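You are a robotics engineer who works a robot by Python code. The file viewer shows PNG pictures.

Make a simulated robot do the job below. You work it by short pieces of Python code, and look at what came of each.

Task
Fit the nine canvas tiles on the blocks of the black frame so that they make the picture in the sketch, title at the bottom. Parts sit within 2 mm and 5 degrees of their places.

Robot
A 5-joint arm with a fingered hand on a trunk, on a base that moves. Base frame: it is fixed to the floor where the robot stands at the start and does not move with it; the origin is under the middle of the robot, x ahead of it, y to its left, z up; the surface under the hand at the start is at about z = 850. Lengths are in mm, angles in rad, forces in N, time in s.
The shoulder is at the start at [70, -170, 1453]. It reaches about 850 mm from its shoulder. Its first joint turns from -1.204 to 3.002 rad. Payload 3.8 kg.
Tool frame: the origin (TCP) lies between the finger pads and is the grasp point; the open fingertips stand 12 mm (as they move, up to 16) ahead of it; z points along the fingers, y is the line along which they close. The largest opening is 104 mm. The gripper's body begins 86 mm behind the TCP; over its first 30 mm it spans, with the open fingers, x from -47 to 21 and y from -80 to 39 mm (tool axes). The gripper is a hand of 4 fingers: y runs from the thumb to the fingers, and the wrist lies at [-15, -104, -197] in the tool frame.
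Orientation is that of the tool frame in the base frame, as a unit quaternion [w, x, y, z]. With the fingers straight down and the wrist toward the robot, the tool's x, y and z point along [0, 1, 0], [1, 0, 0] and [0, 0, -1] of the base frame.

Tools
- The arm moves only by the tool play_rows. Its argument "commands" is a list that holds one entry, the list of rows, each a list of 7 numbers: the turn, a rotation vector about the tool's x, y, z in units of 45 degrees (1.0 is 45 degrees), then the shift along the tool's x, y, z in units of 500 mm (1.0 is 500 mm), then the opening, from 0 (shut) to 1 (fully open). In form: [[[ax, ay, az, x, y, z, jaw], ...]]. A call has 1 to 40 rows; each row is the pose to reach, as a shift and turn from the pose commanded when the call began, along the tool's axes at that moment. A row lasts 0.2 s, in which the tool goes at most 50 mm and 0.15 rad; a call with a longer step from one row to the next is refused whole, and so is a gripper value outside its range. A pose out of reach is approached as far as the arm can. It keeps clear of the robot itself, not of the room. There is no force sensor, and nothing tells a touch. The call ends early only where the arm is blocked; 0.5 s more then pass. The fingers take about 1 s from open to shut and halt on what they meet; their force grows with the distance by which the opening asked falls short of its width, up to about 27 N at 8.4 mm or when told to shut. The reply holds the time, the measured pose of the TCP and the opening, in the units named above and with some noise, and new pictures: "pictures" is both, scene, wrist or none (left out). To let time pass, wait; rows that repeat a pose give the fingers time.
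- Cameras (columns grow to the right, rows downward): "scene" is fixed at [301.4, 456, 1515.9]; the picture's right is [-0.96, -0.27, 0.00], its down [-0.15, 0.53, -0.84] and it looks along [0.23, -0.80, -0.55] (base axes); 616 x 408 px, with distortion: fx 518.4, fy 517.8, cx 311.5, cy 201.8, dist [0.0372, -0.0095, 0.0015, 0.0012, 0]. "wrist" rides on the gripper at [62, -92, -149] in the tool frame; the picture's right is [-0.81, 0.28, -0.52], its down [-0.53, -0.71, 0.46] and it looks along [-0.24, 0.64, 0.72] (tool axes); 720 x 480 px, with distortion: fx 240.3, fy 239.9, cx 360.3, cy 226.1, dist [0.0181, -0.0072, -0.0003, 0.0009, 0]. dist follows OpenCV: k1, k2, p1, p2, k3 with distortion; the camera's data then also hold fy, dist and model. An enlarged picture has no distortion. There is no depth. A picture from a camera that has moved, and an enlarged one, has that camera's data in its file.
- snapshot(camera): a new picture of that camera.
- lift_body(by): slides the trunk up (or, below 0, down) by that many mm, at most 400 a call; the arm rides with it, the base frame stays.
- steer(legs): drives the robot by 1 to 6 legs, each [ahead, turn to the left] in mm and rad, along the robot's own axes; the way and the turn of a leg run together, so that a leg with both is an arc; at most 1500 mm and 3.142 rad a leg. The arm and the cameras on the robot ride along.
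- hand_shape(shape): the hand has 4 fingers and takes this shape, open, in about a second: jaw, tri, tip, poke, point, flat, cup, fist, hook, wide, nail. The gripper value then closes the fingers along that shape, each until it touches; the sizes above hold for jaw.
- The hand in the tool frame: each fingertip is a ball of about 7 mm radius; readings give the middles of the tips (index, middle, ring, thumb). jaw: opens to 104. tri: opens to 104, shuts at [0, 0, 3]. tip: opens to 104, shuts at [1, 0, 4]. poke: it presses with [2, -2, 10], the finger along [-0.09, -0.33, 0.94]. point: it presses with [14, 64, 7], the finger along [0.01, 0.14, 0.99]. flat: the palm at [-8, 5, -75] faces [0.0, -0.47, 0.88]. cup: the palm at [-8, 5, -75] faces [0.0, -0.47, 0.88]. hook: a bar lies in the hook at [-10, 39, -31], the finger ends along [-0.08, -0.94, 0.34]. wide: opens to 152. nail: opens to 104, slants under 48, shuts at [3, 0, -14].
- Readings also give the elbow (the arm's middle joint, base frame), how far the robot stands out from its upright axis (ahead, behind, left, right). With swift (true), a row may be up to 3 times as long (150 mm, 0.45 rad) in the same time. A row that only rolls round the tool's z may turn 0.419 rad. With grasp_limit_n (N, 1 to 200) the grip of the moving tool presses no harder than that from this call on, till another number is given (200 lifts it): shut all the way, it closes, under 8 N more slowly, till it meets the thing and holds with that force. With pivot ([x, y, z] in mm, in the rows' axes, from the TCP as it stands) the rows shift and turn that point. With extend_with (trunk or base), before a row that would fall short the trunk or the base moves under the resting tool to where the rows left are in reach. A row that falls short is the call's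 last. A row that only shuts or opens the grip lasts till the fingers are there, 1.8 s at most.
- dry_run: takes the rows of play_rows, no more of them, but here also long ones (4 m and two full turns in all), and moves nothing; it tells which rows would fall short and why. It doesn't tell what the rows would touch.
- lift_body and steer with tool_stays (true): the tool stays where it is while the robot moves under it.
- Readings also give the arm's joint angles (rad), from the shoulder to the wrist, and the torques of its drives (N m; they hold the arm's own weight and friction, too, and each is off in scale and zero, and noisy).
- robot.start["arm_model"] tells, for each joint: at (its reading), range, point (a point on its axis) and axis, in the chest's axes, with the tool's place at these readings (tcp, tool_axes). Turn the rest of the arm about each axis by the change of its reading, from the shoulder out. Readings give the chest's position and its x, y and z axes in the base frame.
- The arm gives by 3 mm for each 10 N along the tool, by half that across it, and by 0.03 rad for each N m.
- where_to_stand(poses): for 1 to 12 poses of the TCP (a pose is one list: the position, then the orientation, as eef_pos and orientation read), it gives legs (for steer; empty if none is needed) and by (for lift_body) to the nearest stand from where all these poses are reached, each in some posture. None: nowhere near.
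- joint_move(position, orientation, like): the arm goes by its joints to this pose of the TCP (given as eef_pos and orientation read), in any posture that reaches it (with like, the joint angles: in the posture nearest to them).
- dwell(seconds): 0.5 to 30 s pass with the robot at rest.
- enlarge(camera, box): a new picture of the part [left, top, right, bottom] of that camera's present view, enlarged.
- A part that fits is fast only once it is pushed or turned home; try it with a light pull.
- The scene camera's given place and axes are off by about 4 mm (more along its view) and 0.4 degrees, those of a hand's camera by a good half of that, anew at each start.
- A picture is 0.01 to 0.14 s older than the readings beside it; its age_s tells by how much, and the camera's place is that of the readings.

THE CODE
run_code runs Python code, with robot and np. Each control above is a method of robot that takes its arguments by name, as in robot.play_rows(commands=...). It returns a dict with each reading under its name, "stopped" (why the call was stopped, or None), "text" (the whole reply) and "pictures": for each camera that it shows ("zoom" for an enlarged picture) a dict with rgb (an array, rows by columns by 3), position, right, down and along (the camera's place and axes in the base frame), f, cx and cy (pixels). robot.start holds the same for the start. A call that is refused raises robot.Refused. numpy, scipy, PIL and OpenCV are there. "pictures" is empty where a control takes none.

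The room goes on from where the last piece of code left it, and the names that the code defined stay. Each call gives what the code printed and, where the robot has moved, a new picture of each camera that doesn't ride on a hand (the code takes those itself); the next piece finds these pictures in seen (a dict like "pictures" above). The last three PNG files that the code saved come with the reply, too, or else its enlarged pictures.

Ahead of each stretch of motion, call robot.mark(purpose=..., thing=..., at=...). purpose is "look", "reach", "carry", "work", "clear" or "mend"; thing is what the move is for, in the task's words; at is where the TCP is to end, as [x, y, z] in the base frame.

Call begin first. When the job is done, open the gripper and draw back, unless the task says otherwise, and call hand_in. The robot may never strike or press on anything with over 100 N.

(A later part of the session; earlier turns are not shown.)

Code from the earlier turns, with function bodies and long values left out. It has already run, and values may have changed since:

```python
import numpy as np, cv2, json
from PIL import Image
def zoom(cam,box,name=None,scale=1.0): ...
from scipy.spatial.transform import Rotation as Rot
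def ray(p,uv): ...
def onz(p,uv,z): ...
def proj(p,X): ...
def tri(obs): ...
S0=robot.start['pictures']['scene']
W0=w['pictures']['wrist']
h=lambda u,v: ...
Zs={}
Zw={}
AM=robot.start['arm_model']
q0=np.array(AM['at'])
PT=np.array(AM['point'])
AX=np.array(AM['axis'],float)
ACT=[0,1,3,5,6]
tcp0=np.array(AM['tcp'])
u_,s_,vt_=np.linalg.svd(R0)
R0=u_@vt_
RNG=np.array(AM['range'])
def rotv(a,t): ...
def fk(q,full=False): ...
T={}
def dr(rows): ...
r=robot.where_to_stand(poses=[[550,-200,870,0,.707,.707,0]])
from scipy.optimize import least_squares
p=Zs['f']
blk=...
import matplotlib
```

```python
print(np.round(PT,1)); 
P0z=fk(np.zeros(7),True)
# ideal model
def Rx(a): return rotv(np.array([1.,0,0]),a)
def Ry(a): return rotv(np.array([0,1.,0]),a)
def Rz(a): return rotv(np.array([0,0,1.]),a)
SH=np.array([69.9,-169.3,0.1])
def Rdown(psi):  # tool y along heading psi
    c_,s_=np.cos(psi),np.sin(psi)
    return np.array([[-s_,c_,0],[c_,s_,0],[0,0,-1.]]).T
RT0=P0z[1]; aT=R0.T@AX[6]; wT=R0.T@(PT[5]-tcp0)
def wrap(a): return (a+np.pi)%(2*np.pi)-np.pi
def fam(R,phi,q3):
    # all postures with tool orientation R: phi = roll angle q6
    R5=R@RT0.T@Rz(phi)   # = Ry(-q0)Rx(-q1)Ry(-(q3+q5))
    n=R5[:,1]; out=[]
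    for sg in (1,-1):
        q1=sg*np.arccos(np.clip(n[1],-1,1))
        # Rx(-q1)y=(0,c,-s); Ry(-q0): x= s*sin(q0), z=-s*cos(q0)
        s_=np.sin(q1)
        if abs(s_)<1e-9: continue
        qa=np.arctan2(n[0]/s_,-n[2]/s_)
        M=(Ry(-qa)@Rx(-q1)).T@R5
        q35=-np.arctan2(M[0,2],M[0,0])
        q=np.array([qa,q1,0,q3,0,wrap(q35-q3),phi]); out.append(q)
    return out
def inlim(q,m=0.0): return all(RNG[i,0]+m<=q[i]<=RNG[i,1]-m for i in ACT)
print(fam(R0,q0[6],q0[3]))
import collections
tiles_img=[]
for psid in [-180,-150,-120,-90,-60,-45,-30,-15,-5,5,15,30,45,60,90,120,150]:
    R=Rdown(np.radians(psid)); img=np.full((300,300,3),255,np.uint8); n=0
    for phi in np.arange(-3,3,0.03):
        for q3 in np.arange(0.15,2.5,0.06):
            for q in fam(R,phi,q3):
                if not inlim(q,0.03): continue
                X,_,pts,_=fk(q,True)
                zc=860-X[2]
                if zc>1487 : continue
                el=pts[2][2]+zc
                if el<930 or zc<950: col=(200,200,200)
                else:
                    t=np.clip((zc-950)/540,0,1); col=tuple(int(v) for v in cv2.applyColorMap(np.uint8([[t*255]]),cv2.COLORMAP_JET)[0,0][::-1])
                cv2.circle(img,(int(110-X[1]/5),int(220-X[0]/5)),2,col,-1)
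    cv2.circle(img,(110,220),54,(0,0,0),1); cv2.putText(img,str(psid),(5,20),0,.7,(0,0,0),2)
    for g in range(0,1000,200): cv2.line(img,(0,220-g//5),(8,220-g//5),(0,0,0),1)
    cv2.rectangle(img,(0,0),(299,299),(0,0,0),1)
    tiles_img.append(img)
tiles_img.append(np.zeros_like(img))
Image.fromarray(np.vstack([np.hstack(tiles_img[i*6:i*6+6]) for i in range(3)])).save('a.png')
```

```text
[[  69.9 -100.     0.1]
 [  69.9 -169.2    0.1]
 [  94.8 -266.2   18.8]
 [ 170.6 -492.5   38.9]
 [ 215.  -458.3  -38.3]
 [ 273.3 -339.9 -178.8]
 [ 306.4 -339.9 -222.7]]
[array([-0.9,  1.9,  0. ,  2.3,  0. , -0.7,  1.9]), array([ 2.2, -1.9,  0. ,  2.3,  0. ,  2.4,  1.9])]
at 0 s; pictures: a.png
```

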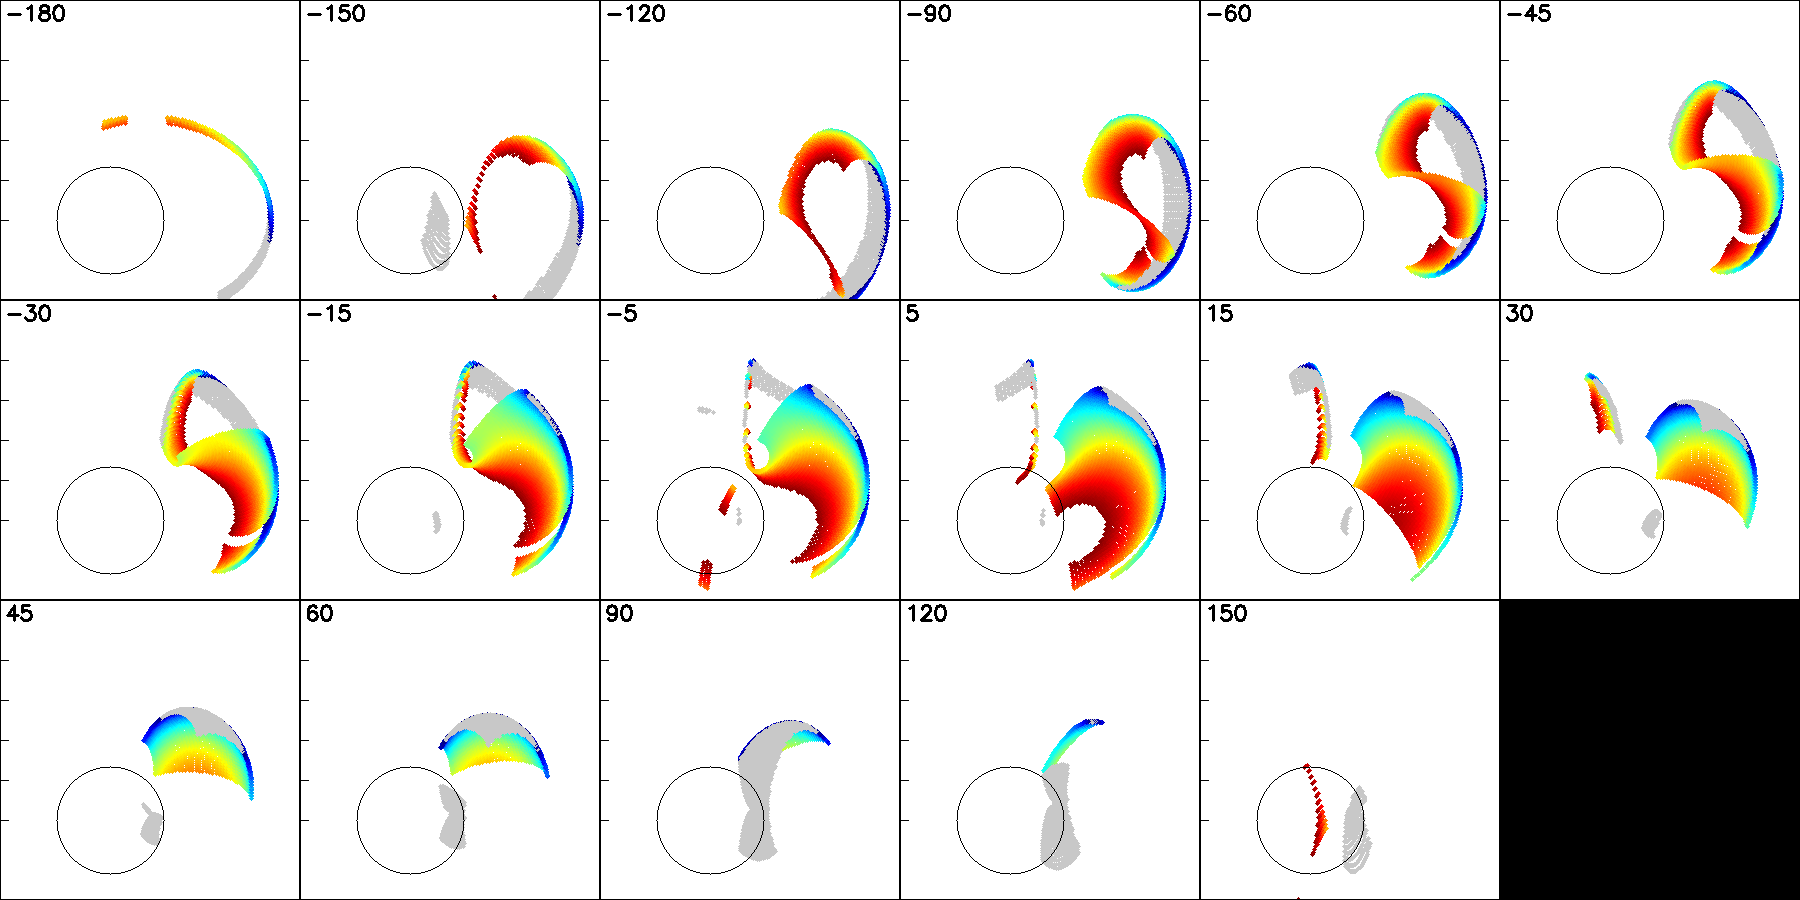

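```python
def rows_from(Xs,Rs,X0,Rc,jaws):
    rows=[]
    for X,R,j in zip(Xs,Rs,jaws):
        rv=Rot.from_matrix(Rc.T@R).as_rotvec()/(np.pi/4)
        rows.append([float(v) for v in rv]+[float(v) for v in Rc.T@(X-X0)/500]+[float(j)])
    return rows
Xa,Ra=fk(q0)
for qt in [[-0.5,1.2,0,1.8,0,-0.5,1.5],[0.3,0.3,0,1.2,0,-0.8,0.4],[-0.9,2.3,0,1.5,0,-0.2,2.6],[1.0,0.1,0,0.6,0,-0.9,0.0]]:
    qt=np.array(qt); L=[fk(q0+(qt-q0)*t) for t in np.linspace(0,1,25)[1:]]
    r=dr(rows_from([l[0] for l in L],[l[1] for l in L],Xa,Ra,[1]*24)); print(qt,L[-1][0],r['text'],'\n')
# tolerance
for d in [1,2,3,4,6,10]:
    print(d,dr([[0,0,0,0,0,d/500,1]])['text'][:150])
zb=zoom('wrist',[0,300,200,480],'a.png',1.5)
for z in (150,200,250,300):
    print(z,onz(W0,[h(72,675),h(262,740),h(276,880),h(0,690)],z).tolist())
print(onz(W0,[h(322,607),h(505,778)],0))
print(onz(W0,[h(180,98),h(270,187),h(0,107)],0))
```

```text
[-0.5  1.2  0.   1.8  0.  -0.5  1.5] [ 456.2 -483.3 -394.3] every row is in reach
fingertips at the last pose, as now bent (base frame): [[509.0, -501.0, 1075.0], [504.0, -517.0, 1073.0], [497.0, -532.0, 1074.0], [406.0, -461.0, 1037.0]] 

[ 0.3  0.3  0.   1.2  0.  -0.8  0.4] [ 594.2 -345.  -529.5] every row is in reach
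fingertips at the last pose, as now bent (base frame): [[650.0, -362.0, 926.0], [645.0, -378.0, 926.0], [638.0, -393.0, 930.0], [540.0, -323.0, 914.0]] 

[-0.9  2.3  0.   1.5  0.  -0.2  2.6] [ 612.8 -479.7 -249.3] every row is in reach
fingertips at the last pose, as now bent (base frame): [[669.0, -494.0, 1213.0], [664.0, -510.0, 1211.0], [658.0, -526.0, 1214.0], [559.0, -460.0, 1188.0]] 

[ 1.   0.1  0.   0.6  0.  -0.9  0. ] [ 768.8 -233.3 -369.7] every row is in reach
fingertips at the last pose, as now bent (base frame): [[827.0, -232.0, 1083.0], [827.0, -250.0, 1083.0], [825.0, -266.0, 1088.0], [710.0, -229.0, 1077.0]] 

1 every row is in reach
fingertips at the last pose, as now bent (base frame): [[436.0, -319.0, 1072.0], [437.0, -336.0, 1071.0], [437.0, -353.0, 1075.0
2 every row is in reach
fingertips at the last pose, as now bent (base frame): [[436.0, -319.0, 1071.0], [437.0, -336.0, 1070.0], [437.0, -353.0, 1074.0
3 every row is in reach
fingertips at the last pose, as now bent (base frame): [[436.0, -319.0, 1070.0], [437.0, -336.0, 1069.0], [437.0, -353.0, 1073.0
4 would fall short: row 1 (row 1: the arm can't take that pose from this posture; short by 3.0 mm and 0.0 rad; no clear posture reaches the last pose fr
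6 would fall short: row 1 (row 1: the arm can't take that pose from this posture; short by 5.0 mm and 0.0 rad; no clear posture reaches the last pose fr
10 would fall short: row 1 (row 1: the arm can't take that pose from this posture; short by 9.0 mm and 0.0 rad; no clear posture reaches the last pose fr
150 [[250.21957878786915, 132.62725183752764, 150.0], [257.60850652092694, -113.52354770006977, 150.0], [125.60802253292601, -243.1165971572136, 150.0], [209.33536642889823, 179.49597640004492, 150.0]]
200 [[251.89633411885396, 114.12054806219874, 200.0], [258.94187827848214, -120.59095416442196, 200.0], [133.0758158904441, -244.1614620537089, 200.0], [212.91212233423803, 158.81115548731862, 200.0]]
250 [[253.57308944983873, 95.61384428686983, 250.0], [260.27525003603733, -127.65836062877412, 250.0], [140.54360924796217, -245.20632695020424, 250.0], [216.48887823957784, 138.1263345745923, 250.0]]
300 [[255.24984478082354, 77.10714051154088, 300.0], [261.6086217935926, -134.7257670931263, 300.0], [148.01140260548027, -246.25119184669956, 300.0], [220.06563414491762, 117.441513661866, 300.0]]
[[ 466.1  -23.8    0. ]
 [ 325.8 -497.3    0. ]]
[[1376.5 1067.3    0. ]
 [1287.8  763.1    0. ]
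 [1065.  1163.2    0. ]]
at 0 s; pictures: scene, a.png
```

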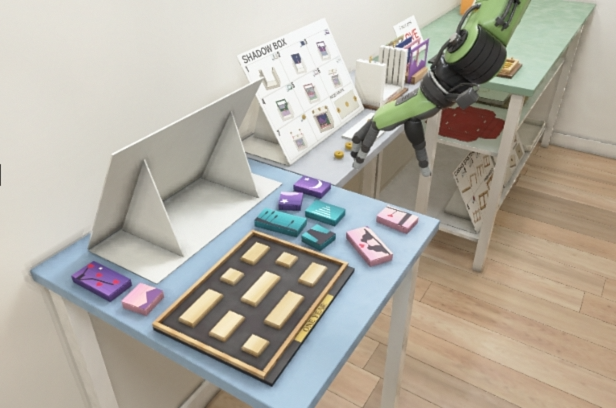

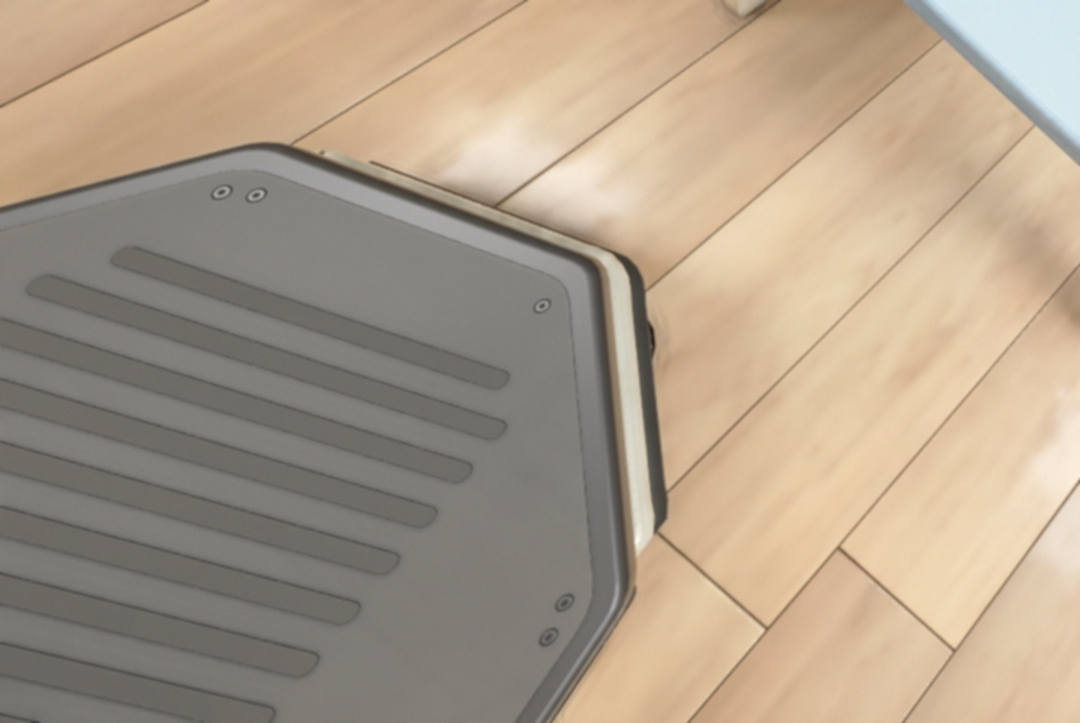

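```python
TH=np.radians(-15.2)
def uv(X):
    X=np.atleast_2d(X).astype(float); return np.c_[X[:,:2]@Rz(TH)[:2,:2],X[:,2:]]
def xy(U):
    U=np.atleast_2d(U).astype(float); return np.c_[U[:,:2]@Rz(TH)[:2,:2].T,U[:,2:]]
g=zoom('scene',[300,0,616,300],'a.png',2)
g2=zoom('wrist',[330,240,620,480],'b.png',2)
g3=zoom('scene',[0,240,450,408],'c.png',2)
print('table',uv(onz(S0,[(30,270),(440,219)],850)),uv(onz(W0,[h(92,293),h(737,900),h(661,166)],850)))
print('legs',uv(onz(W0,[h(322,607),h(505,778)],0)))
print('wall',uv(onz(W0,[h(180,98),h(270,187),h(0,107)],0)))
print('green leg',uv(onz(S0,[(478,270),(545,143)],0)))
print('grey',uv(onz(S0,[(331,186),(405,128)],860)))
print('shadow',uv(onz(S0,[(289,166),(362,113)],860)))
```

```text
table [[1039.5  136.   850. ]
 [ 415.4 -439.8  850. ]] [[ 420.2  147.5  850. ]
 [ 410.  -426.   850. ]
 [1036.2  135.8  850. ]]
legs [[ 456.1   99.2    0. ]
 [ 444.8 -394.5    0. ]]
wall [[1048.5 1390.8    0. ]
 [1042.6 1074.     0. ]
 [ 722.7 1401.8    0. ]]
green leg [[  451.4 -1372.2     0. ]
 [  443.6 -2825.1     0. ]]
grey [[ 684.1 -423.2  860. ]
 [ 657.8 -821.4  860. ]]
shadow [[ 825.4 -453.6  860. ]
 [ 815.2 -854.8  860. ]]
at 0 s; pictures: a.png, b.png, c.png
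```

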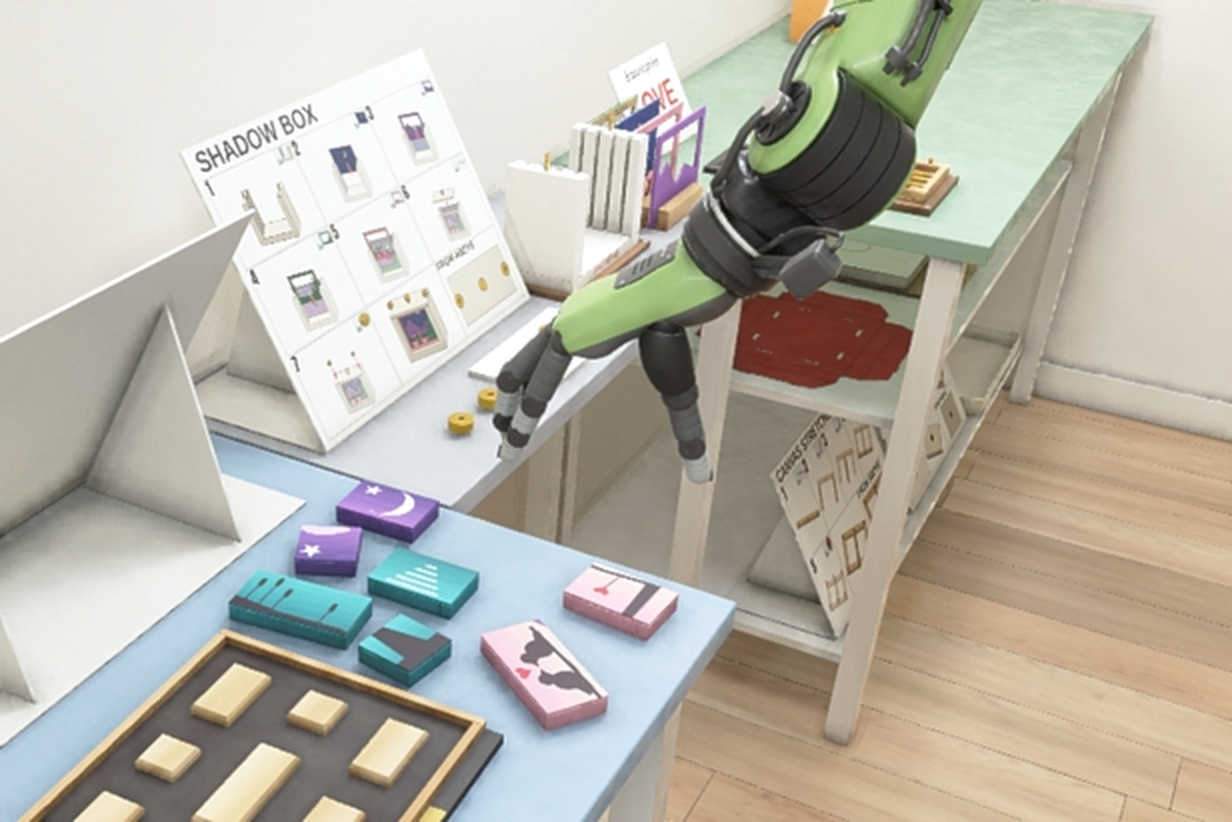

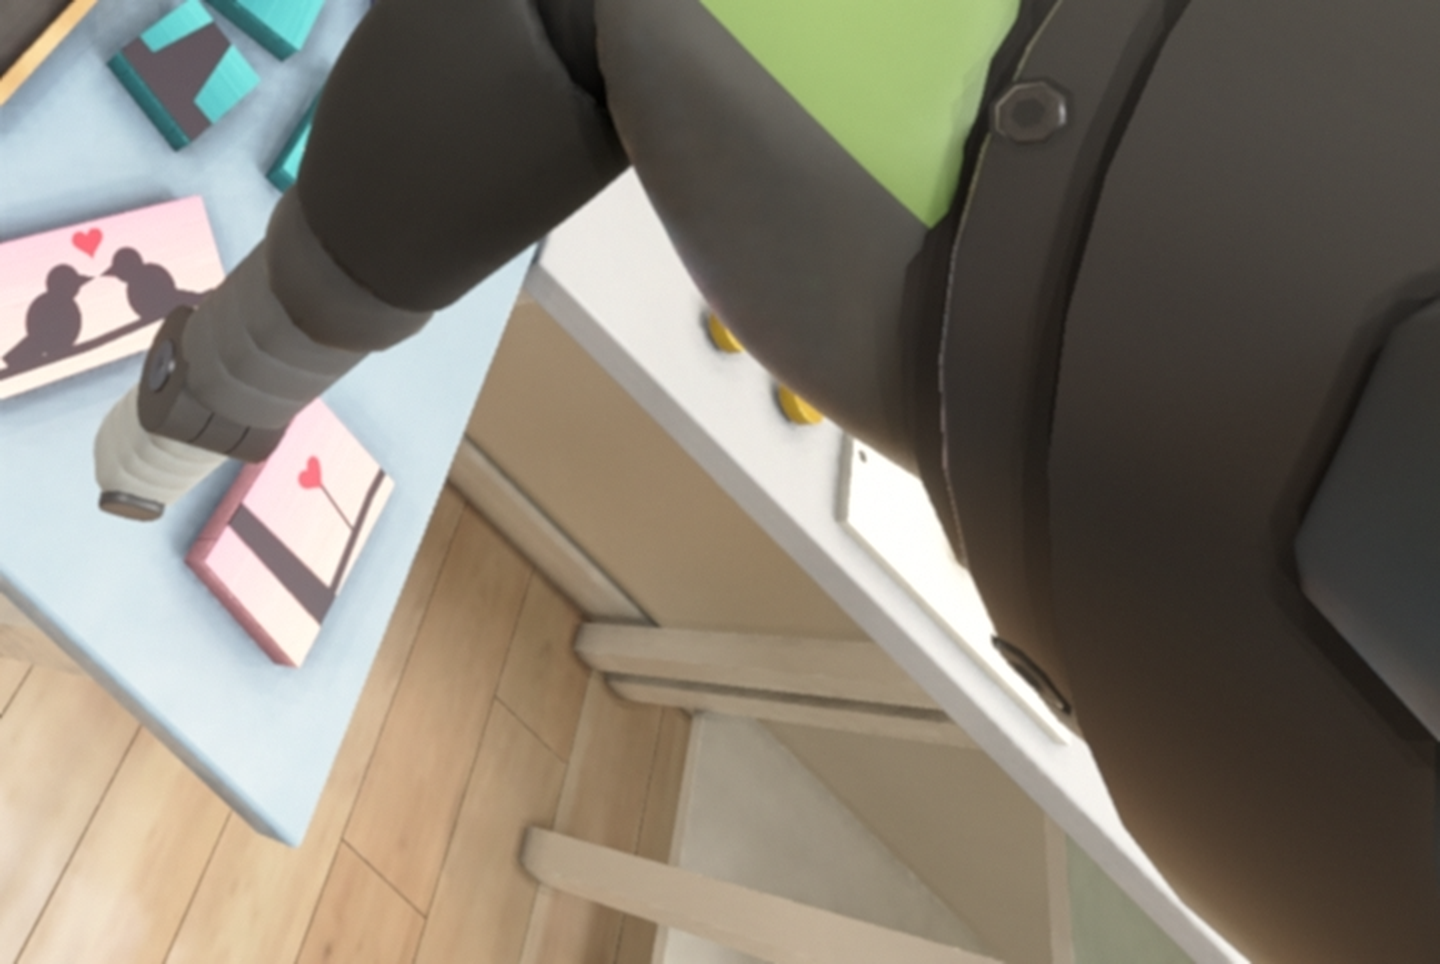

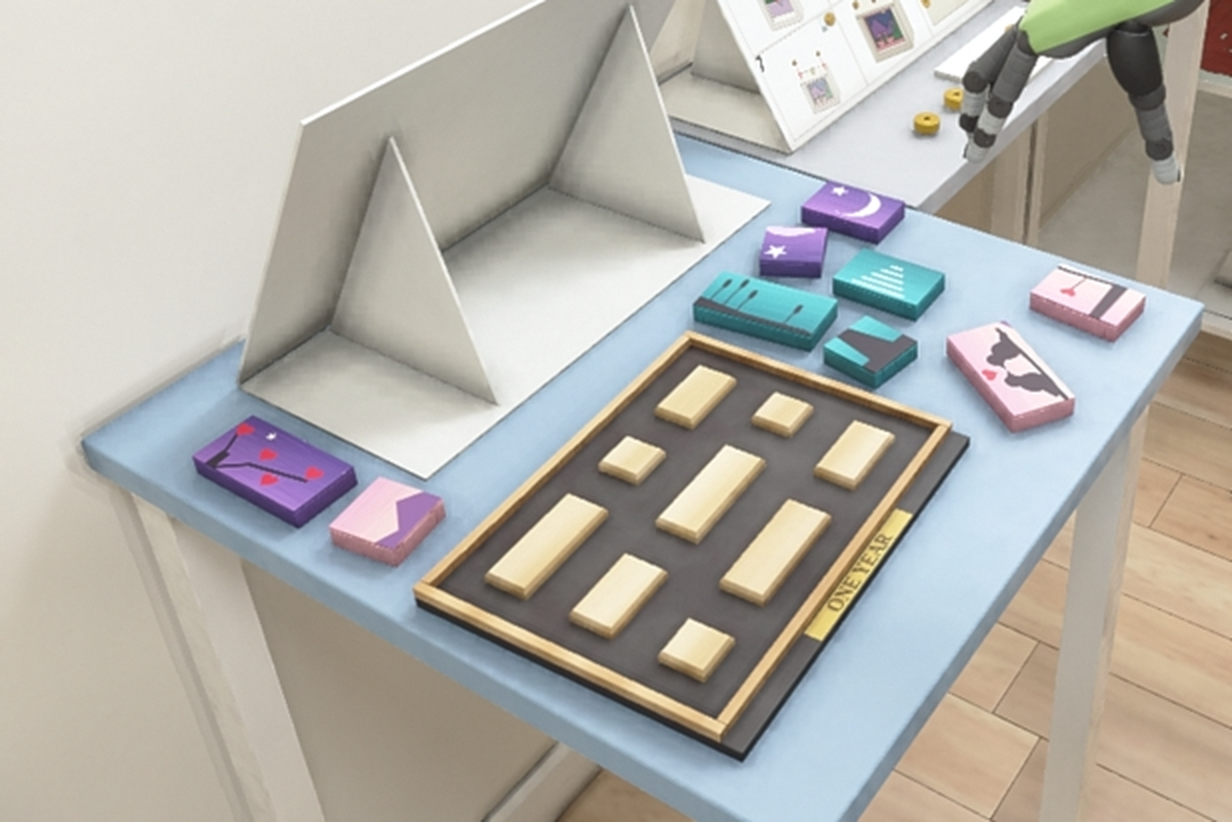

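```python
Z0=fk(np.zeros(7),True)
E0=Z0[2][2]-SH; F0=Z0[2][3]-Z0[2][2]; E0[1]=0;F0[1]=0
L2=np.linalg.norm(F0); WZ=np.linspace(-620,300,185)
def ikz(base,X,R):
    """all (q, chest z) for tool pose X,R with base=(x,y,heading)"""
    Rb=Rz(base[2]); Rl=Rb.T@R
    Ww=X+R@wT; Wl=Rb.T@(Ww-[base[0],base[1],0])-SH
    a=Rl@aT; out=[]
    W=np.c_[np.full_like(WZ,Wl[0]),np.full_like(WZ,Wl[1]),WZ]
    def geo(W,sn,sq):
        n=np.cross(W,a); n=sn*n/np.linalg.norm(n,axis=-1,keepdims=True)
        s_=sq*np.sqrt(np.maximum(1-n[...,1]**2,1e-12))
        zz=(np.array([0,1.,0])-n*n[...,1:2])/s_[...,None]
        xx=np.cross(n,zz); E=E0[0]*xx+E0[2]*zz
        return np.linalg.norm(W-E,axis=-1)-L2,xx,n,zz,E
    for sn in (1,-1):
      for sq in (1,-1):
        f=geo(W,sn,sq)[0]
        for i in np.nonzero(f[:-1]*f[1:]<0)[0]:
            lo,hi,fl,fh=WZ[i],WZ[i+1],f[i],f[i+1]
            for _ in range(3):
                m=lo-fl*(hi-lo)/(fh-fl); fm,xx,n,zz,E=geo(np.array([Wl[0],Wl[1],m]),sn,sq)
                if fm*fl>0: lo,fl=m,fm
                else: hi,fh=m,fm
            if abs(fm)>0.5: continue
            q1=np.arctan2(zz[1],n[1]); qa=np.arctan2(xx[2],xx[0])
            Fv=np.array([Wl[0],Wl[1],m])-E
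            q3=wrap(np.arctan2(Fv@xx,-Fv@zz)-np.arctan2(F0[0],-F0[2]))
            q35=np.arctan2(a@xx,-a@zz)
            R5=np.c_[xx,n,zz]@Ry(-q35); M=R5.T@Rl@RT0.T
            q=np.array([qa,q1,0,q3,0,wrap(q35-q3),-np.arctan2(M[1,0],M[0,0])])
            if inlim(q): out.append((q,Ww[2]-m-SH[2]))
    return out
print(ikz((0,0,0),np.array([378.3,-325,1076.7]),Rdown(0)))
def world(base,zc,q,full=False):
    X,R,pts,axs=fk(q,True); Rb=Rz(base[2]); o=np.array([base[0],base[1],zc])
    if full: return Rb@X+o,Rb@R,pts@Rb.T+o,axs@Rb.T
    return Rb@X+o,Rb@R
CAMT=np.array([62,-92,-149.])
def boxd(U,lo,hi):
    d=np.maximum(np.maximum(np.array(lo)-U,U-np.array(hi)),0); return np.linalg.norm(d,axis=1)
def segd(P,a,b):
    a=np.array(a,float);b=np.array(b,float);t=np.clip((P-a)@(b-a)/((b-a)@(b-a)),0,1); return np.linalg.norm(P-a-t[:,None]*(b-a),axis=1)
def obst(U):
    d1=boxd(U,(412,-432,0),(1040,145,875))
    dv=np.maximum(np.maximum(-388-U[:,1],U[:,1]-42),0)
    P=U[:,[0,2]]
    ds=np.minimum(segd(P,(992,853),(839,1115)),segd(P,(800,853),(878,1050)))
    d2=np.hypot(dv,ds)
    d3=boxd(U,(660,-1400,0),(1040,-432,880)); d4=boxd(U,(815,-860,0),(1040,-450,1125)); d5=1043-U[:,0]
    return np.min([d1,d2,d3,d4,d5],0)
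def spheres(base,zc,q):
    X,R,pts,_=world(base,zc,q,True); S,E,W=pts[1],pts[2],pts[3]
    t=np.linspace(0,1,5)[:,None]
    P=np.vstack([S+(E-S)*t,E+(W-E)*t,X+np.array([[-15,-71,-153],[-15,-30,-110],[-12,15,-80],CAMT])@R.T])
    r=np.array([80,75,70,70,75,75,65,60,55,58,45,42,36,28])
    return P,r
def clear(base,zc,q):
    P,r=spheres(base,zc,q); return (obst(uv(P))-r).min()
def jac(q):
    X,R,pts,axs=fk(q,True); return np.vstack([np.cross(axs,X-pts).T,axs.T])
def sens(q):
    J=jac(q); n=np.linalg.svd(np.diag([1,1,1,300,300,300])@J)[0][:,5]
    # tilt (deg) per 10 mm position change, yaw held
    return np.degrees(10*np.linalg.norm(n[:3])/(300*np.linalg.norm(n[3:5])+1e-9)),np.degrees(10*abs(n[2])/(300*np.linalg.norm(n[3:5])+1e-9))
def best(base,X,R,minc=15):
    res=[]
    for q,zc in ikz(base,X,R):
        if not(1000<zc<1470) or not inlim(q,0.08) or q[3]<0.4: continue
        c_=clear(base,zc,q)
        if c_<minc: continue
        res.append((q,zc,c_))
    return res
TILE={'moon':([593,-575.5],-102.7,76.2),'cloud':([623.1,-500],102.4,50.8),'refl':([534.6,-475.6],75.9,76.2),'reeds':([619.3,-413.9],-97.4,101.6),
'root':([524.9,-383.2],-23.7,50.8),'trunk':([376,-494.6],69.5,76.2),'birds':([419,-384.8],40,101.6),'branch':([880.6,-144.1],-105.7,101.6),'hill':([780,-121.6],-7.3,50.8)}
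BLK={k:onz(Zs['f'],[h(*x) for x in v],866).mean(0)[:2] for k,v in blk.items()}
FY=-12.4
import time
t0=time.time()
for bu,bv in [(130,0),(150,-150),(170,150),(300,380)]:
    b=xy([bu,bv])[0]; print('--- base',bu,bv)
    for k in TILE:
        for g in (0,90,-90,180):
            s=[]
            for nm,(P,yw) in (('pick',TILE[k][:2]),('put',(BLK[k],FY))):
                ok=[hd for hd in range(-75,91,15) if best((b[0],b[1],np.radians(hd)),np.array([P[0],P[1],872]),Rdown(np.radians(yw+g)))]
                s.append(ok)
            if s[0] or s[1]: print(k,g,s)
print(time.time()-t0)
print(proj(W0,[[301,456,0],[301,456,500],[301,456,1000]]))
```

```text
[(array([-0.9,  1.9,  0. ,  2.3,  0. , -0.7,  1.9]), np.float64(1452.6102946053663))]
--- base 130 0
moon 0 [[0], []]
moon 90 [[-15, 0, 15, 30, 60], [15, 30, 60, 75]]
moon -90 [[], [30]]
cloud 0 [[], [15, 30, 45]]
cloud 90 [[], [15, 30, 45, 60, 75]]
cloud -90 [[0, 15, 30, 45], []]
cloud 180 [[15], []]
refl 0 [[0], [0, 15]]
refl 90 [[], [0]]
refl -90 [[-15, 0, 15], []]
reeds 0 [[15], []]
reeds 90 [[0, 15, 30], [15, 30]]
reeds 180 [[15], []]
root 0 [[15], []]
root 90 [[0, 60], [30, 45, 60]]
root -90 [[15], []]
trunk 0 [[], [45]]
trunk 90 [[], [30, 45, 60]]
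trunk -90 [[-30, -15, 0], []]
trunk 180 [[0], []]
birds 0 [[-15, 0], [15]]
birds 90 [[-45], [15, 30]]
birds -90 [[0], []]
branch 0 [[], [30, 45, 60]]
branch 90 [[], [30, 45, 60, 75]]
hill 90 [[], [0, 15]]
hill -90 [[45], []]
--- base 150 -150
moon 0 [[15], [30, 45]]
moon 90 [[0, 15, 30], [30, 45, 60]]
cloud 0 [[], [45, 60, 75]]
cloud 90 [[], [30, 45, 60, 75]]
cloud -90 [[0, 15, 30], []]
refl 0 [[0, 15, 75], []]
refl 90 [[], [15, 30]]
refl -90 [[15], []]
reeds 0 [[30], []]
reeds 90 [[], [30, 45, 60]]
reeds 180 [[15, 30, 75], []]
root 0 [[15, 30], [75, 90]]
root 90 [[15, 30], [45, 60, 75]]
trunk 0 [[-15], [60, 75, 90]]
trunk 90 [[], [45, 60, 75]]
birds 0 [[15, 30], [45, 60]]
birds 90 [[], [30, 45, 60]]
branch 0 [[], [60]]
branch 90 [[], [45, 60, 75]]
hill 0 [[], [30, 45]]
hill 90 [[], [15, 30, 45, 60]]
hill -90 [[60], []]
--- base 170 150
moon 0 [[0], [0, 15]]
moon 90 [[-15, 0, 15], [0]]
moon -90 [[], [15]]
cloud 0 [[], [-30, 15]]
cloud 90 [[], [0, 15]]
cloud -90 [[-15, 0, 15, 30], []]
cloud 180 [[-15, 0], []]
refl 0 [[-15], [-15, 0]]
refl 90 [[], [-15]]
refl -90 [[-30, -15, 0, 15, 45], [15]]
reeds 0 [[0], [-30]]
reeds 90 [[-15, 0, 15, 60], [0]]
reeds -90 [[], [30]]
reeds 180 [[0], []]
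root 0 [[-15, 0], []]
root 90 [[-15], [0, 15]]
root -90 [[0], []]
trunk 0 [[-30], [15]]
trunk 90 [[], [15]]
trunk -90 [[-45, -30, -15, 0], []]
trunk 180 [[-15], []]
birds 0 [[-30, -15, 30], [-30, 0, 15]]
birds 90 [[], [0]]
branch 0 [[], [0, 15, 30]]
branch 90 [[], [15]]
branch -90 [[], [30]]
hill 0 [[], [-15, 0, 15]]
hill 90 [[], [0]]
hill -90 [[], [15]]
--- base 300 380
moon 0 [[-15], [-30, -15, 0, 45]]
moon -90 [[], [-15]]
cloud 0 [[], [-30, -15, 0]]
cloud -90 [[], [0]]
cloud 180 [[45], []]
refl 0 [[], [-45, -30, -15]]
refl -90 [[-30, -15, 0, 15], [-30, -15]]
refl 180 [[-30], []]
reeds 0 [[-30, -15], [-45, -30, -15]]
reeds 90 [[-30, -15, 0, 15], []]
reeds -90 [[], [-15, 0]]
root 0 [[-45, -30, -15, 0, 30], [-15]]
root 90 [[-30], [-30]]
root -90 [[-30], [15]]
trunk 0 [[], [-15]]
trunk 90 [[], [-30]]
trunk -90 [[-30, -15, 0], [15]]
trunk 180 [[-45], []]
birds 0 [[], [-30, -15, 0]]
birds 90 [[], [-30]]
birds -90 [[-45, -30, -15, 30], [-15, 0]]
birds 180 [[-30], []]
branch 0 [[], [-15, 0]]
branch 90 [[], [-15]]
branch -90 [[], [0]]
hill 0 [[], [-45, -30, -15, 0]]
hill 90 [[], [-30]]
hill -90 [[15], [-30, -15]]
7.640620708465576
[[-3.9e+01  2.8e+02]
 [-1.2e+02  1.9e+02]
 [-2.4e+12 -9.9e+11]]
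at 0 s; pictures: none, as the robot has not moved
```

```python
import os
print(os.cpu_count())
def base_ok(bu,bv):
    P=np.array([[bu,bv,0.]])
    legs=min(boxd(P,(445,90,0),(500,145,1))[0],boxd(P,(440,-430,0),(495,-380,1))[0])
    return legs>=325 and boxd(P,(412,-432,0),(1040,145,1))[0]>=255
HD=list(range(-70,61,10))
GR={'moon':(0,90),'cloud':(0,-90,180),'refl':(0,-90),'reeds':(0,90),'root':(0,-90,90),'trunk':(0,-90),'birds':(0,-90),'branch':(0,90),'hill':(0,-90,90)}
FEAS={}
t0=time.time()
cands=[(bu,bv) for bu in (100,150,200,250,300,350,400,450,550) for bv in (50,150,250,320,400,480,560) if base_ok(bu,bv) and not(bu<200 and bv>330)]
print(len(cands))
for bu,bv in cands:
    b=xy([bu,bv])[0]
    for k in TILE:
        for g in GR[k]:
            for nm,(P,yw) in (('pick',TILE[k][:2]),('put',(BLK[k],FY))):
                FEAS[bu,bv,k,g,nm]={hd:r for hd in HD for r in [best((b[0],b[1],np.radians(hd)),np.array([P[0],P[1],872]),Rdown(np.radians(yw+g)))] if r}
    if time.time()-t0>80: print('cut at',bu,bv);break
for bu,bv in cands:
    s=''
    for k in TILE:
        for g in GR[k]:
            A=FEAS.get((bu,bv,k,g,'pick'));B=FEAS.get((bu,bv,k,g,'put'))
            if A and B:
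                com=sorted(set(A)&set(B))
                s+=f" {k}{g}:"+(str(com).replace(' ','') if com else '~%d'%min(abs(a-b) for a in A for b in B))
    print(bu,bv,s)
print(time.time()-t0)
```

```text
2
20
100 50  moon0:~20 moon90:[10,20,30] cloud-90:[30] refl0:~10 reeds0:[10] reeds90:[10,20] root0:~20 root90:~10 trunk0:~40 birds0:[0,10,20,30] birds-90:~20
100 150  moon0:[0] moon90:[0,10,20] cloud-90:[20] refl-90:[10] reeds0:[10] reeds90:[0,10] root0:[10,20] root90:~10 trunk0:~20 birds0:[20] birds-90:~50 hill-90:~30
100 250  refl-90:[0] reeds0:[0] reeds90:[-10,0] root0:[0,10] root90:[0] trunk-90:~10 birds0:[-10,0,10,20] birds-90:[10] hill-90:~30
100 320  refl-90:[-10,0] reeds0:[0] reeds90:[-10] root0:[-10,0,10] birds0:[-20,-10,0,10] birds-90:[0,10] hill-90:~20
150 320  refl-90:[-10] reeds0:[-10,0] reeds90:[-20] root0:[0] root-90:~30 birds0:[-20,-10] birds-90:[0] hill-90:~20
200 400  reeds0:[-20,-10] reeds90:~20 root0:[-30,-20,-10,0] root-90:~10 birds0:[-20,-10] birds-90:[-10] hill-90:~20
200 480  root0:[-20,-10,0] root-90:~10 birds-90:[-20,-10] hill-90:~10
200 560  root-90:[-10] hill-90:~20
250 480  reeds0:[-20] root0:[-30,-20,-10] root-90:~10 birds-90:[-20] hill-90:~20
250 560  birds-90:[-30,-20] hill-90:~20
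300 480  reeds0:[-30] root0:[-40,-30,-20,-10] root-90:~10 birds-90:[-30,-20] hill-90:~30
300 560  reeds0:[-20] root-90:[-30] birds-90:[-30,-20] hill-90:~20
350 480  reeds0:[-30] root0:[-40,-30,-20] root-90:~10 birds-90:[-30,-20] hill-90:~30
350 560  root-90:[-40] birds-90:[-40,-30] hill-90:~20
400 480  reeds0:[-40] root0:[-50,-40,-30,-20] root-90:~20 birds-90:[-40,-30,-20] hill-90:~20
400 560  reeds0:[-40] root0:[-30,-20] root-90:[-40] birds-90:[-40,-30] hill-90:~20
450 480  reeds0:[-50,-40] root0:[-50,-40,-30,-20] birds-90:[-40,-30,-20] hill-90:~30
450 560  reeds0:[-50] root0:[-40,-30] root-90:[-50] birds-90:[-50,-40] hill-90:~30
550 480  moon0:[-40] reeds0:[-60,-50] root0:[-60] birds-90:[-60,-50,-40,-30] hill-90:~30
550 560  reeds0:[-60] root0:[-30] root-90:[-60] birds-90:[-50] hill-90:~10
24.28011989593506
at 0 s; pictures: none, as the robot has not moved
```

```python
from scipy.ndimage import map_coordinates, gaussian_filter
from scipy.spatial import ConvexHull
def zoom_at(cam,ref,P,margin=6,name=None):
    """enlarge round the 3D points P; ref = the camera's present full picture"""
    px=proj(ref,P); lo=px.min(0)-margin; hi=px.max(0)+margin
    H_,W_=ref['rgb'].shape[:2]
    lo=np.maximum(lo,0); hi=np.minimum(hi,[W_,H_])
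    return zoom(cam,[int(lo[0]),int(lo[1]),int(np.ceil(hi[0])),int(np.ceil(hi[1]))],name)
def rect(a,b,z): return np.array([[a,b,z],[-a,b,z],[-a,-b,z],[a,-b,z]],float)
LEN={k:v[2] for k,v in TILE.items()}
ROWS=[['branch','cloud','moon'],['trunk','birds','hill'],['root','reeds','refl']]
def layout(pitch,gap,wd=50.8):
    o={}
    for i,r in enumerate(ROWS):
        s=(sum(LEN[k] for k in r)+2*gap)/2
        for k in r:
            o[k]=np.array([(1-i)*pitch,s-LEN[k]/2]); s-=LEN[k]+gap
    return o
def blockverts(G,k):
    fx,fy,fyaw,zp,bh,ch,cv_,mg,pitch,gap=G
    a=25.4-mg;b=LEN[k]/2-mg
    V=np.vstack([rect(a,b,zp),rect(a,b,zp+bh-cv_),rect(a-ch,b-ch,zp+bh)])
    V[:,:2]+=layout(pitch,gap)[k]
    return V@Rz(np.radians(fyaw)).T+[fx,fy,0]
def camadj(p,d):
    """d: small turn (rad, camera axes) and shift (mm, camera axes)"""
    B=np.c_[p['right'],p['down'],p['along']]
    u_,_,v_=np.linalg.svd(B); B=u_@v_
    B2=B@Rot.from_rotvec(d[:3]).as_matrix()
    o=dict(p); o['right'],o['down'],o['along']=B2.T; o['position']=p['position']+B@d[3:6]
    return o
def hull_edges(px):
    v=ConvexHull(px).vertices; return list(zip(v,np.roll(v,-1)))
def smooth(p,s=1.0):
    if '_s' not in p: p['_s']=gaussian_filter(p['rgb'].astype(float),(s,s,0))
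    return p['_s']
def find_edge(p,a,b,rad,step=5,trim=4,thr=4,test=None):
    im=smooth(p); L=np.linalg.norm(b-a)
    if L<2*trim+2: return np.zeros((0,2))
    t=(b-a)/L; n=np.array([t[1],-t[0]])
    s=np.arange(trim,L-trim,step); o=np.arange(-rad-1,rad+1.01,0.5)
    P=a+s[:,None,None]*t+o[None,:,None]*n
    ok=((P>1)&(P<np.array(im.shape[1::-1])-2)).all((1,2)); P=P[ok]
    if not len(P): return np.zeros((0,2))
    I=sum(np.stack([map_coordinates(im[...,c_],[P[...,1]+d*t[1],P[...,0]+d*t[0]],order=1) for c_ in range(3)],-1) for d in (-1.5,0,1.5))/3
    g=np.linalg.norm(I[:,4:]-I[:,:-4],axis=-1)/2; out=[]
    for i in range(len(P)):
        j=g[i].argmax()
        if j==0 or j==g.shape[1]-1 or g[i,j]<thr: continue
        if test is not None and not test(I[i,max(j+2-6,0)],I[i,min(j+2+6,len(o)-1)]): continue
        d=0.5*(g[i,j-1]-g[i,j+1])/(g[i,j-1]-2*g[i,j]+g[i,j+1]-1e-9)
        out.append(P[i,j+2]+d*0.5*n)
    return np.array(out).reshape(-1,2)
def eres(a,b,pts):
    t=(b-a)/np.linalg.norm(b-a); return (pts-a)@np.array([t[1],-t[0]])
def draw(p,segs,pts=None,sc=2):
    im=cv2.resize(p['rgb'],None,fx=sc,fy=sc,interpolation=cv2.INTER_CUBIC)
    f=lambda x:tuple(int(round(v*16)) for v in np.clip((x+.5)*sc-.5,-1e4,1e4))
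    for a,b in segs: cv2.line(im,f(a),f(b),(255,0,0),1,cv2.LINE_AA,4)
    if pts is not None:
        for x in pts: cv2.circle(im,f(x),20,(0,255,0),-1,cv2.LINE_AA,4)
    return im
c0=np.mean([BLK[k]-(Rz(np.radians(FY))[:2,:2]@layout(63,15)[k]) for k in BLK],0)
print([(k,(BLK[k]-c0)@Rz(np.radians(FY))[:2,:2]) for k in BLK])
G=np.array([c0[0],c0[1],FY,858,8,2.5,2.5,9.5,63,15])
BS={k:zoom_at('scene',S0,blockverts(G,k),10) for k in BLK}
BW={k:zoom_at('wrist',W0,blockverts(G,k),10) for k in BLK}
print([(p['f'],p['rgb'].shape) for p in BS.values()][:3],[(p['f'],p['rgb'].shape) for p in BW.values()][:3])
def ov(p,V):
    px=proj(p,V); return draw(p,[(px[i],px[j]) for i,j in hull_edges(px)])
Image.fromarray(ov(BS['root'],blockverts(G,'root'))).save('a.png');Image.fromarray(ov(BW['root'],blockverts(G,'root'))).save('b.png');Image.fromarray(ov(BS['moon'],blockverts(G,'moon'))).save('c.png')
```

```text
[('moon', array([ 65.6, -92.1])), ('cloud', array([ 65.7, -13.7])), ('branch', array([65.1, 78. ])), ('hill', array([   0.2, -104.4])), ('birds', array([  0. , -12.3])), ('trunk', array([-0.1, 91.5])), ('refl', array([-65.7, -90.2])), ('reeds', array([-65.3,  13.3])), ('root', array([-65.6, 104.6]))]
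[(4844.9, (411, 616, 3)), (5464.3, (411, 616, 3)), (3557.2, (411, 616, 3))] [(2362.7, (482, 720, 3)), (2898.7, (482, 720, 3)), (2006.1, (482, 720, 3))]
at 0 s; pictures: a.png, b.png, c.png
```

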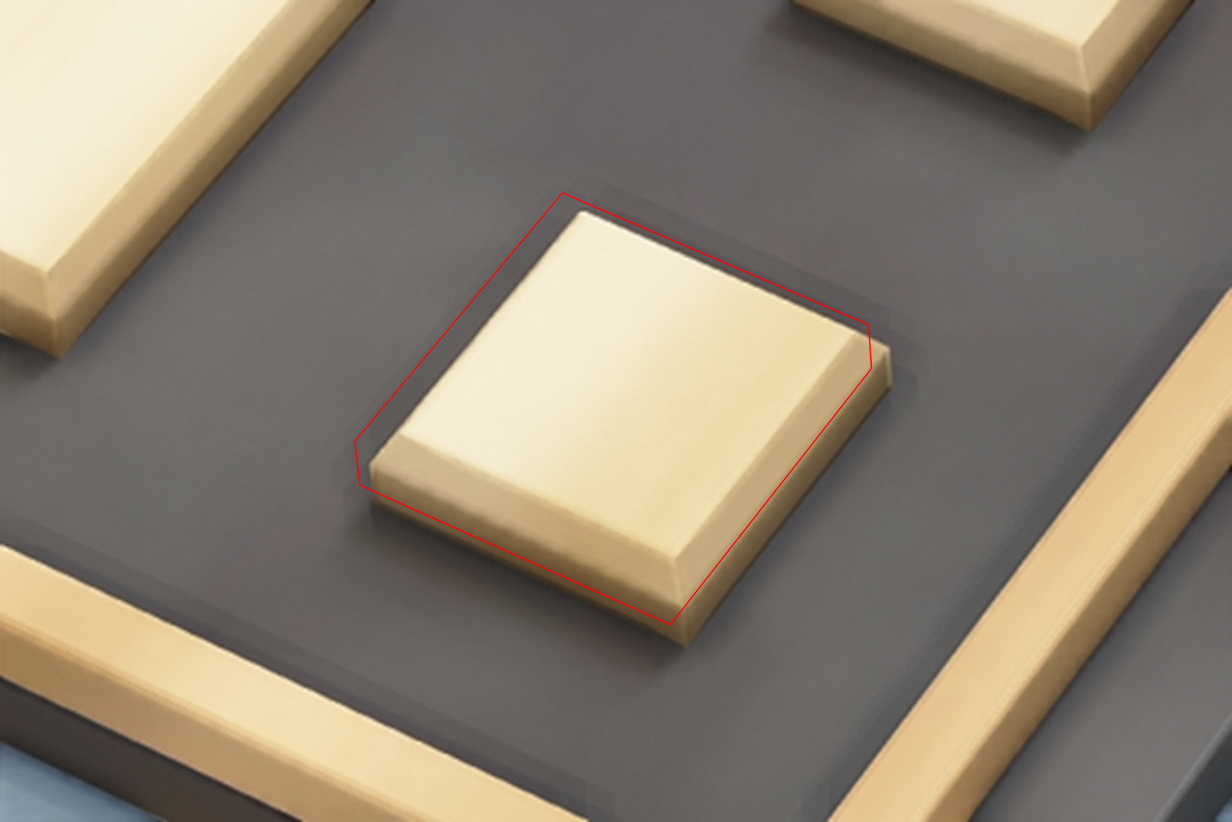

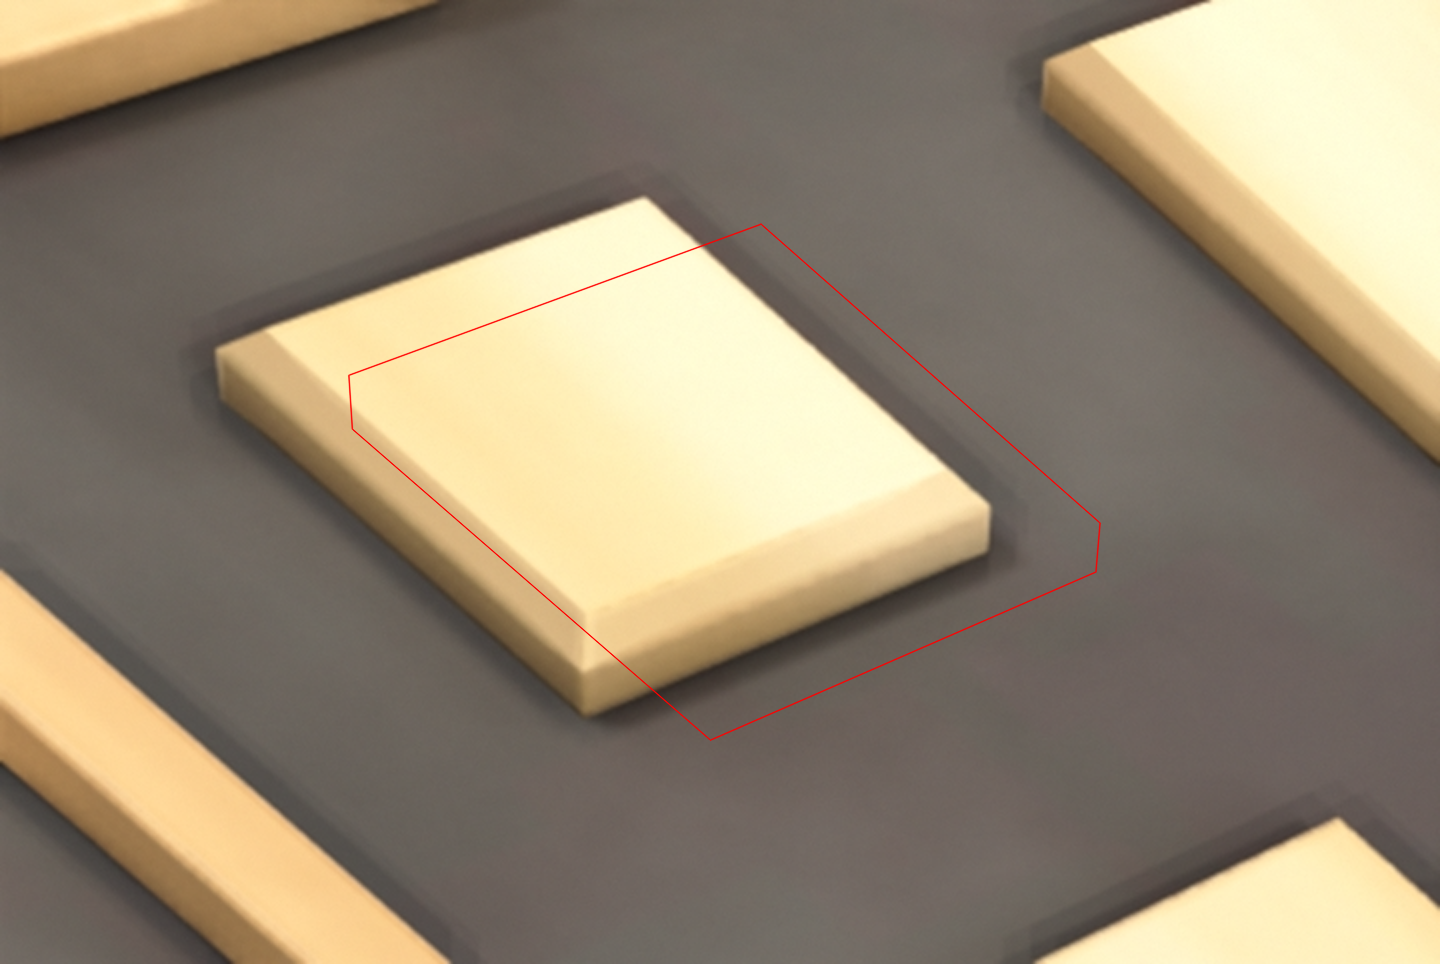

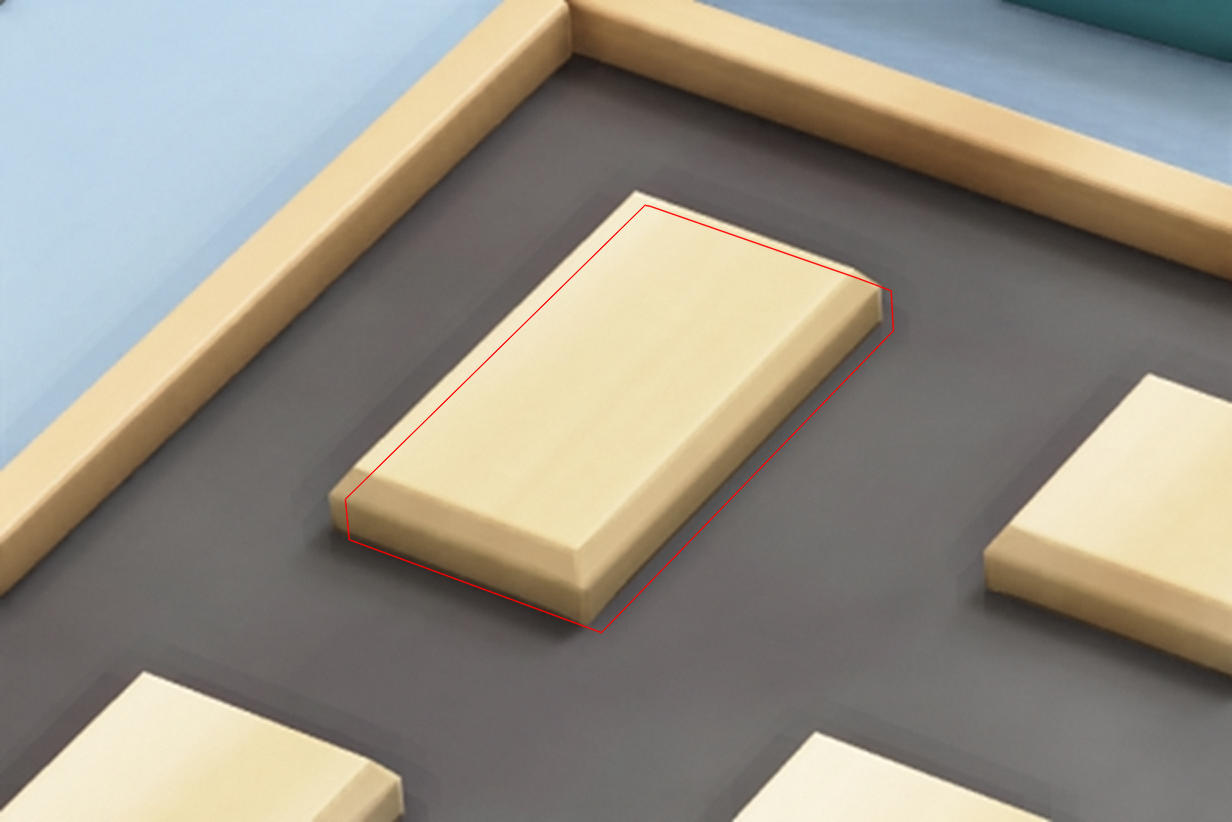

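```python
def wood(c_): return c_[0]-c_[2]>28 and c_[0]>75
def dark(c_): return c_.max()<135 and abs(c_[0]-c_[2])<24
def btest(a,b): return (wood(a) and dark(b))
def block_obs(p,pa,G,k,rad,hide=None):
    V=blockverts(G,k); px=proj(pa,V); out=[]
    for i,j in hull_edges(px):
        pts=find_edge(p,px[i],px[j],rad,step=7,trim=max(4,rad*.5),thr=3,test=btest)
        if len(pts)>=2: out.append((i,j,pts))
    return out
def fit_frame(G,ds,dw,rad_s,rad_w):
    obs=[(0,k,BS[k],block_obs(BS[k],camadj(BS[k],ds),G,k,rad_s)) for k in BLK]+[(1,k,BW[k],block_obs(BW[k],camadj(BW[k],dw),G,k,rad_w)) for k in BLK]
    def res(x):
        G_,ds_,dw_=x[:10],x[10:16],x[16:22]; r=[]
        for c_,k,p,o in obs:
            px=proj(camadj(p,(ds_,dw_)[c_]),blockverts(G_,k))
            for i,j,pts in o: r.append(eres(px[i],px[j],pts)/3)
        r.append(ds_/np.array([.007]*3+[4,4,6])); r.append(dw_/np.array([.004]*3+[2.5]*3))
        r.append([(G_[3]-858)/3,(G_[5]-G_[6])/.3])
        return np.concatenate(r)
    s=least_squares(res,np.r_[G,ds,dw],loss='soft_l1',x_scale='jac')
    r=res(s.x)[:-14]*3
    print(len(r),'rms px',np.sqrt(np.mean(r**2)).round(2),np.median(abs(r)).round(2))
    return s.x[:10],s.x[10:16],s.x[16:22]
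G=np.array([c0[0],c0[1],FY,858,8,2.5,2.5,9.5,65.5,15]); ds=np.zeros(6); dw=np.zeros(6)
# first guess for the wrist camera from hand-picked block middles
wp={'root':(465,268),'trunk':(660,228),'branch':(821,198),'reeds':(681,467),'birds':(879,430),'cloud':(995,359),'moon':(1138,492),'hill':(1067,600),'refl':(922,682)}
def r0(d):
    pa=camadj(Zw['f'],d)
    return np.r_[np.concatenate([proj(pa,blockverts(G,k)[8:].mean(0))[0]-h(*wp[k]) for k in wp]),d/np.array([.004]*3+[2.5]*3)*.3]
dw=least_squares(r0,dw).x
for rs,rw in [(14,25),(8,10),(5,5),(4,4)]:
    G,ds,dw=fit_frame(G,ds,dw,rs,rw)
    print(np.round(G,2).tolist(),np.round(ds,4).tolist(),np.round(dw,4).tolist())
Image.fromarray(ov(camadj(BS['root'],ds),blockverts(G,'root'))).save('a.png');Image.fromarray(ov(camadj(BW['birds'],dw),blockverts(G,'birds'))).save('b.png')
```

```text
1223 rms px 0.71 0.33
[584.84, -183.82, -13.05, 857.53, -1.21, -6.74, -6.74, 9.46, 65.51, 14.41] [-0.0107, -0.0004, 0.0043, 1.9087, -5.4811, -1.9944] [-0.0013, -0.0009, 0.0002, -0.8433, -0.2773, 0.918]
546 rms px 0.55 0.14
[583.33, -184.61, -12.88, 858.0, 6.15, 1.8, 1.8, 8.22, 65.28, 14.5] [-0.0063, 0.003, 0.0006, -0.3707, -1.9554, -2.1737] [-0.0012, -0.0012, -0.0018, -0.4787, 0.4524, 0.4524]
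1219 rms px 0.55 0.26
[584.55, -183.77, -13.02, 856.89, 2.32, -3.26, -3.26, 9.35, 65.58, 14.59] [-0.0089, 0.0008, 0.004, 1.071, -3.6177, -4.0051] [-0.0021, -0.0021, -0.0004, -0.306, -0.1509, 0.5396]
491 rms px 0.42 0.15
[582.54, -186.03, -12.9, 858.0, 2.38, -5.72, -5.72, 12.31, 65.93, 14.92] [-0.0065, 0.0027, 0.0012, 0.5315, -3.3889, -3.4496] [-0.0017, -0.0008, -0.0016, -0.7024, 0.3083, 0.945]
at 0 s; pictures: a.png, b.png
```

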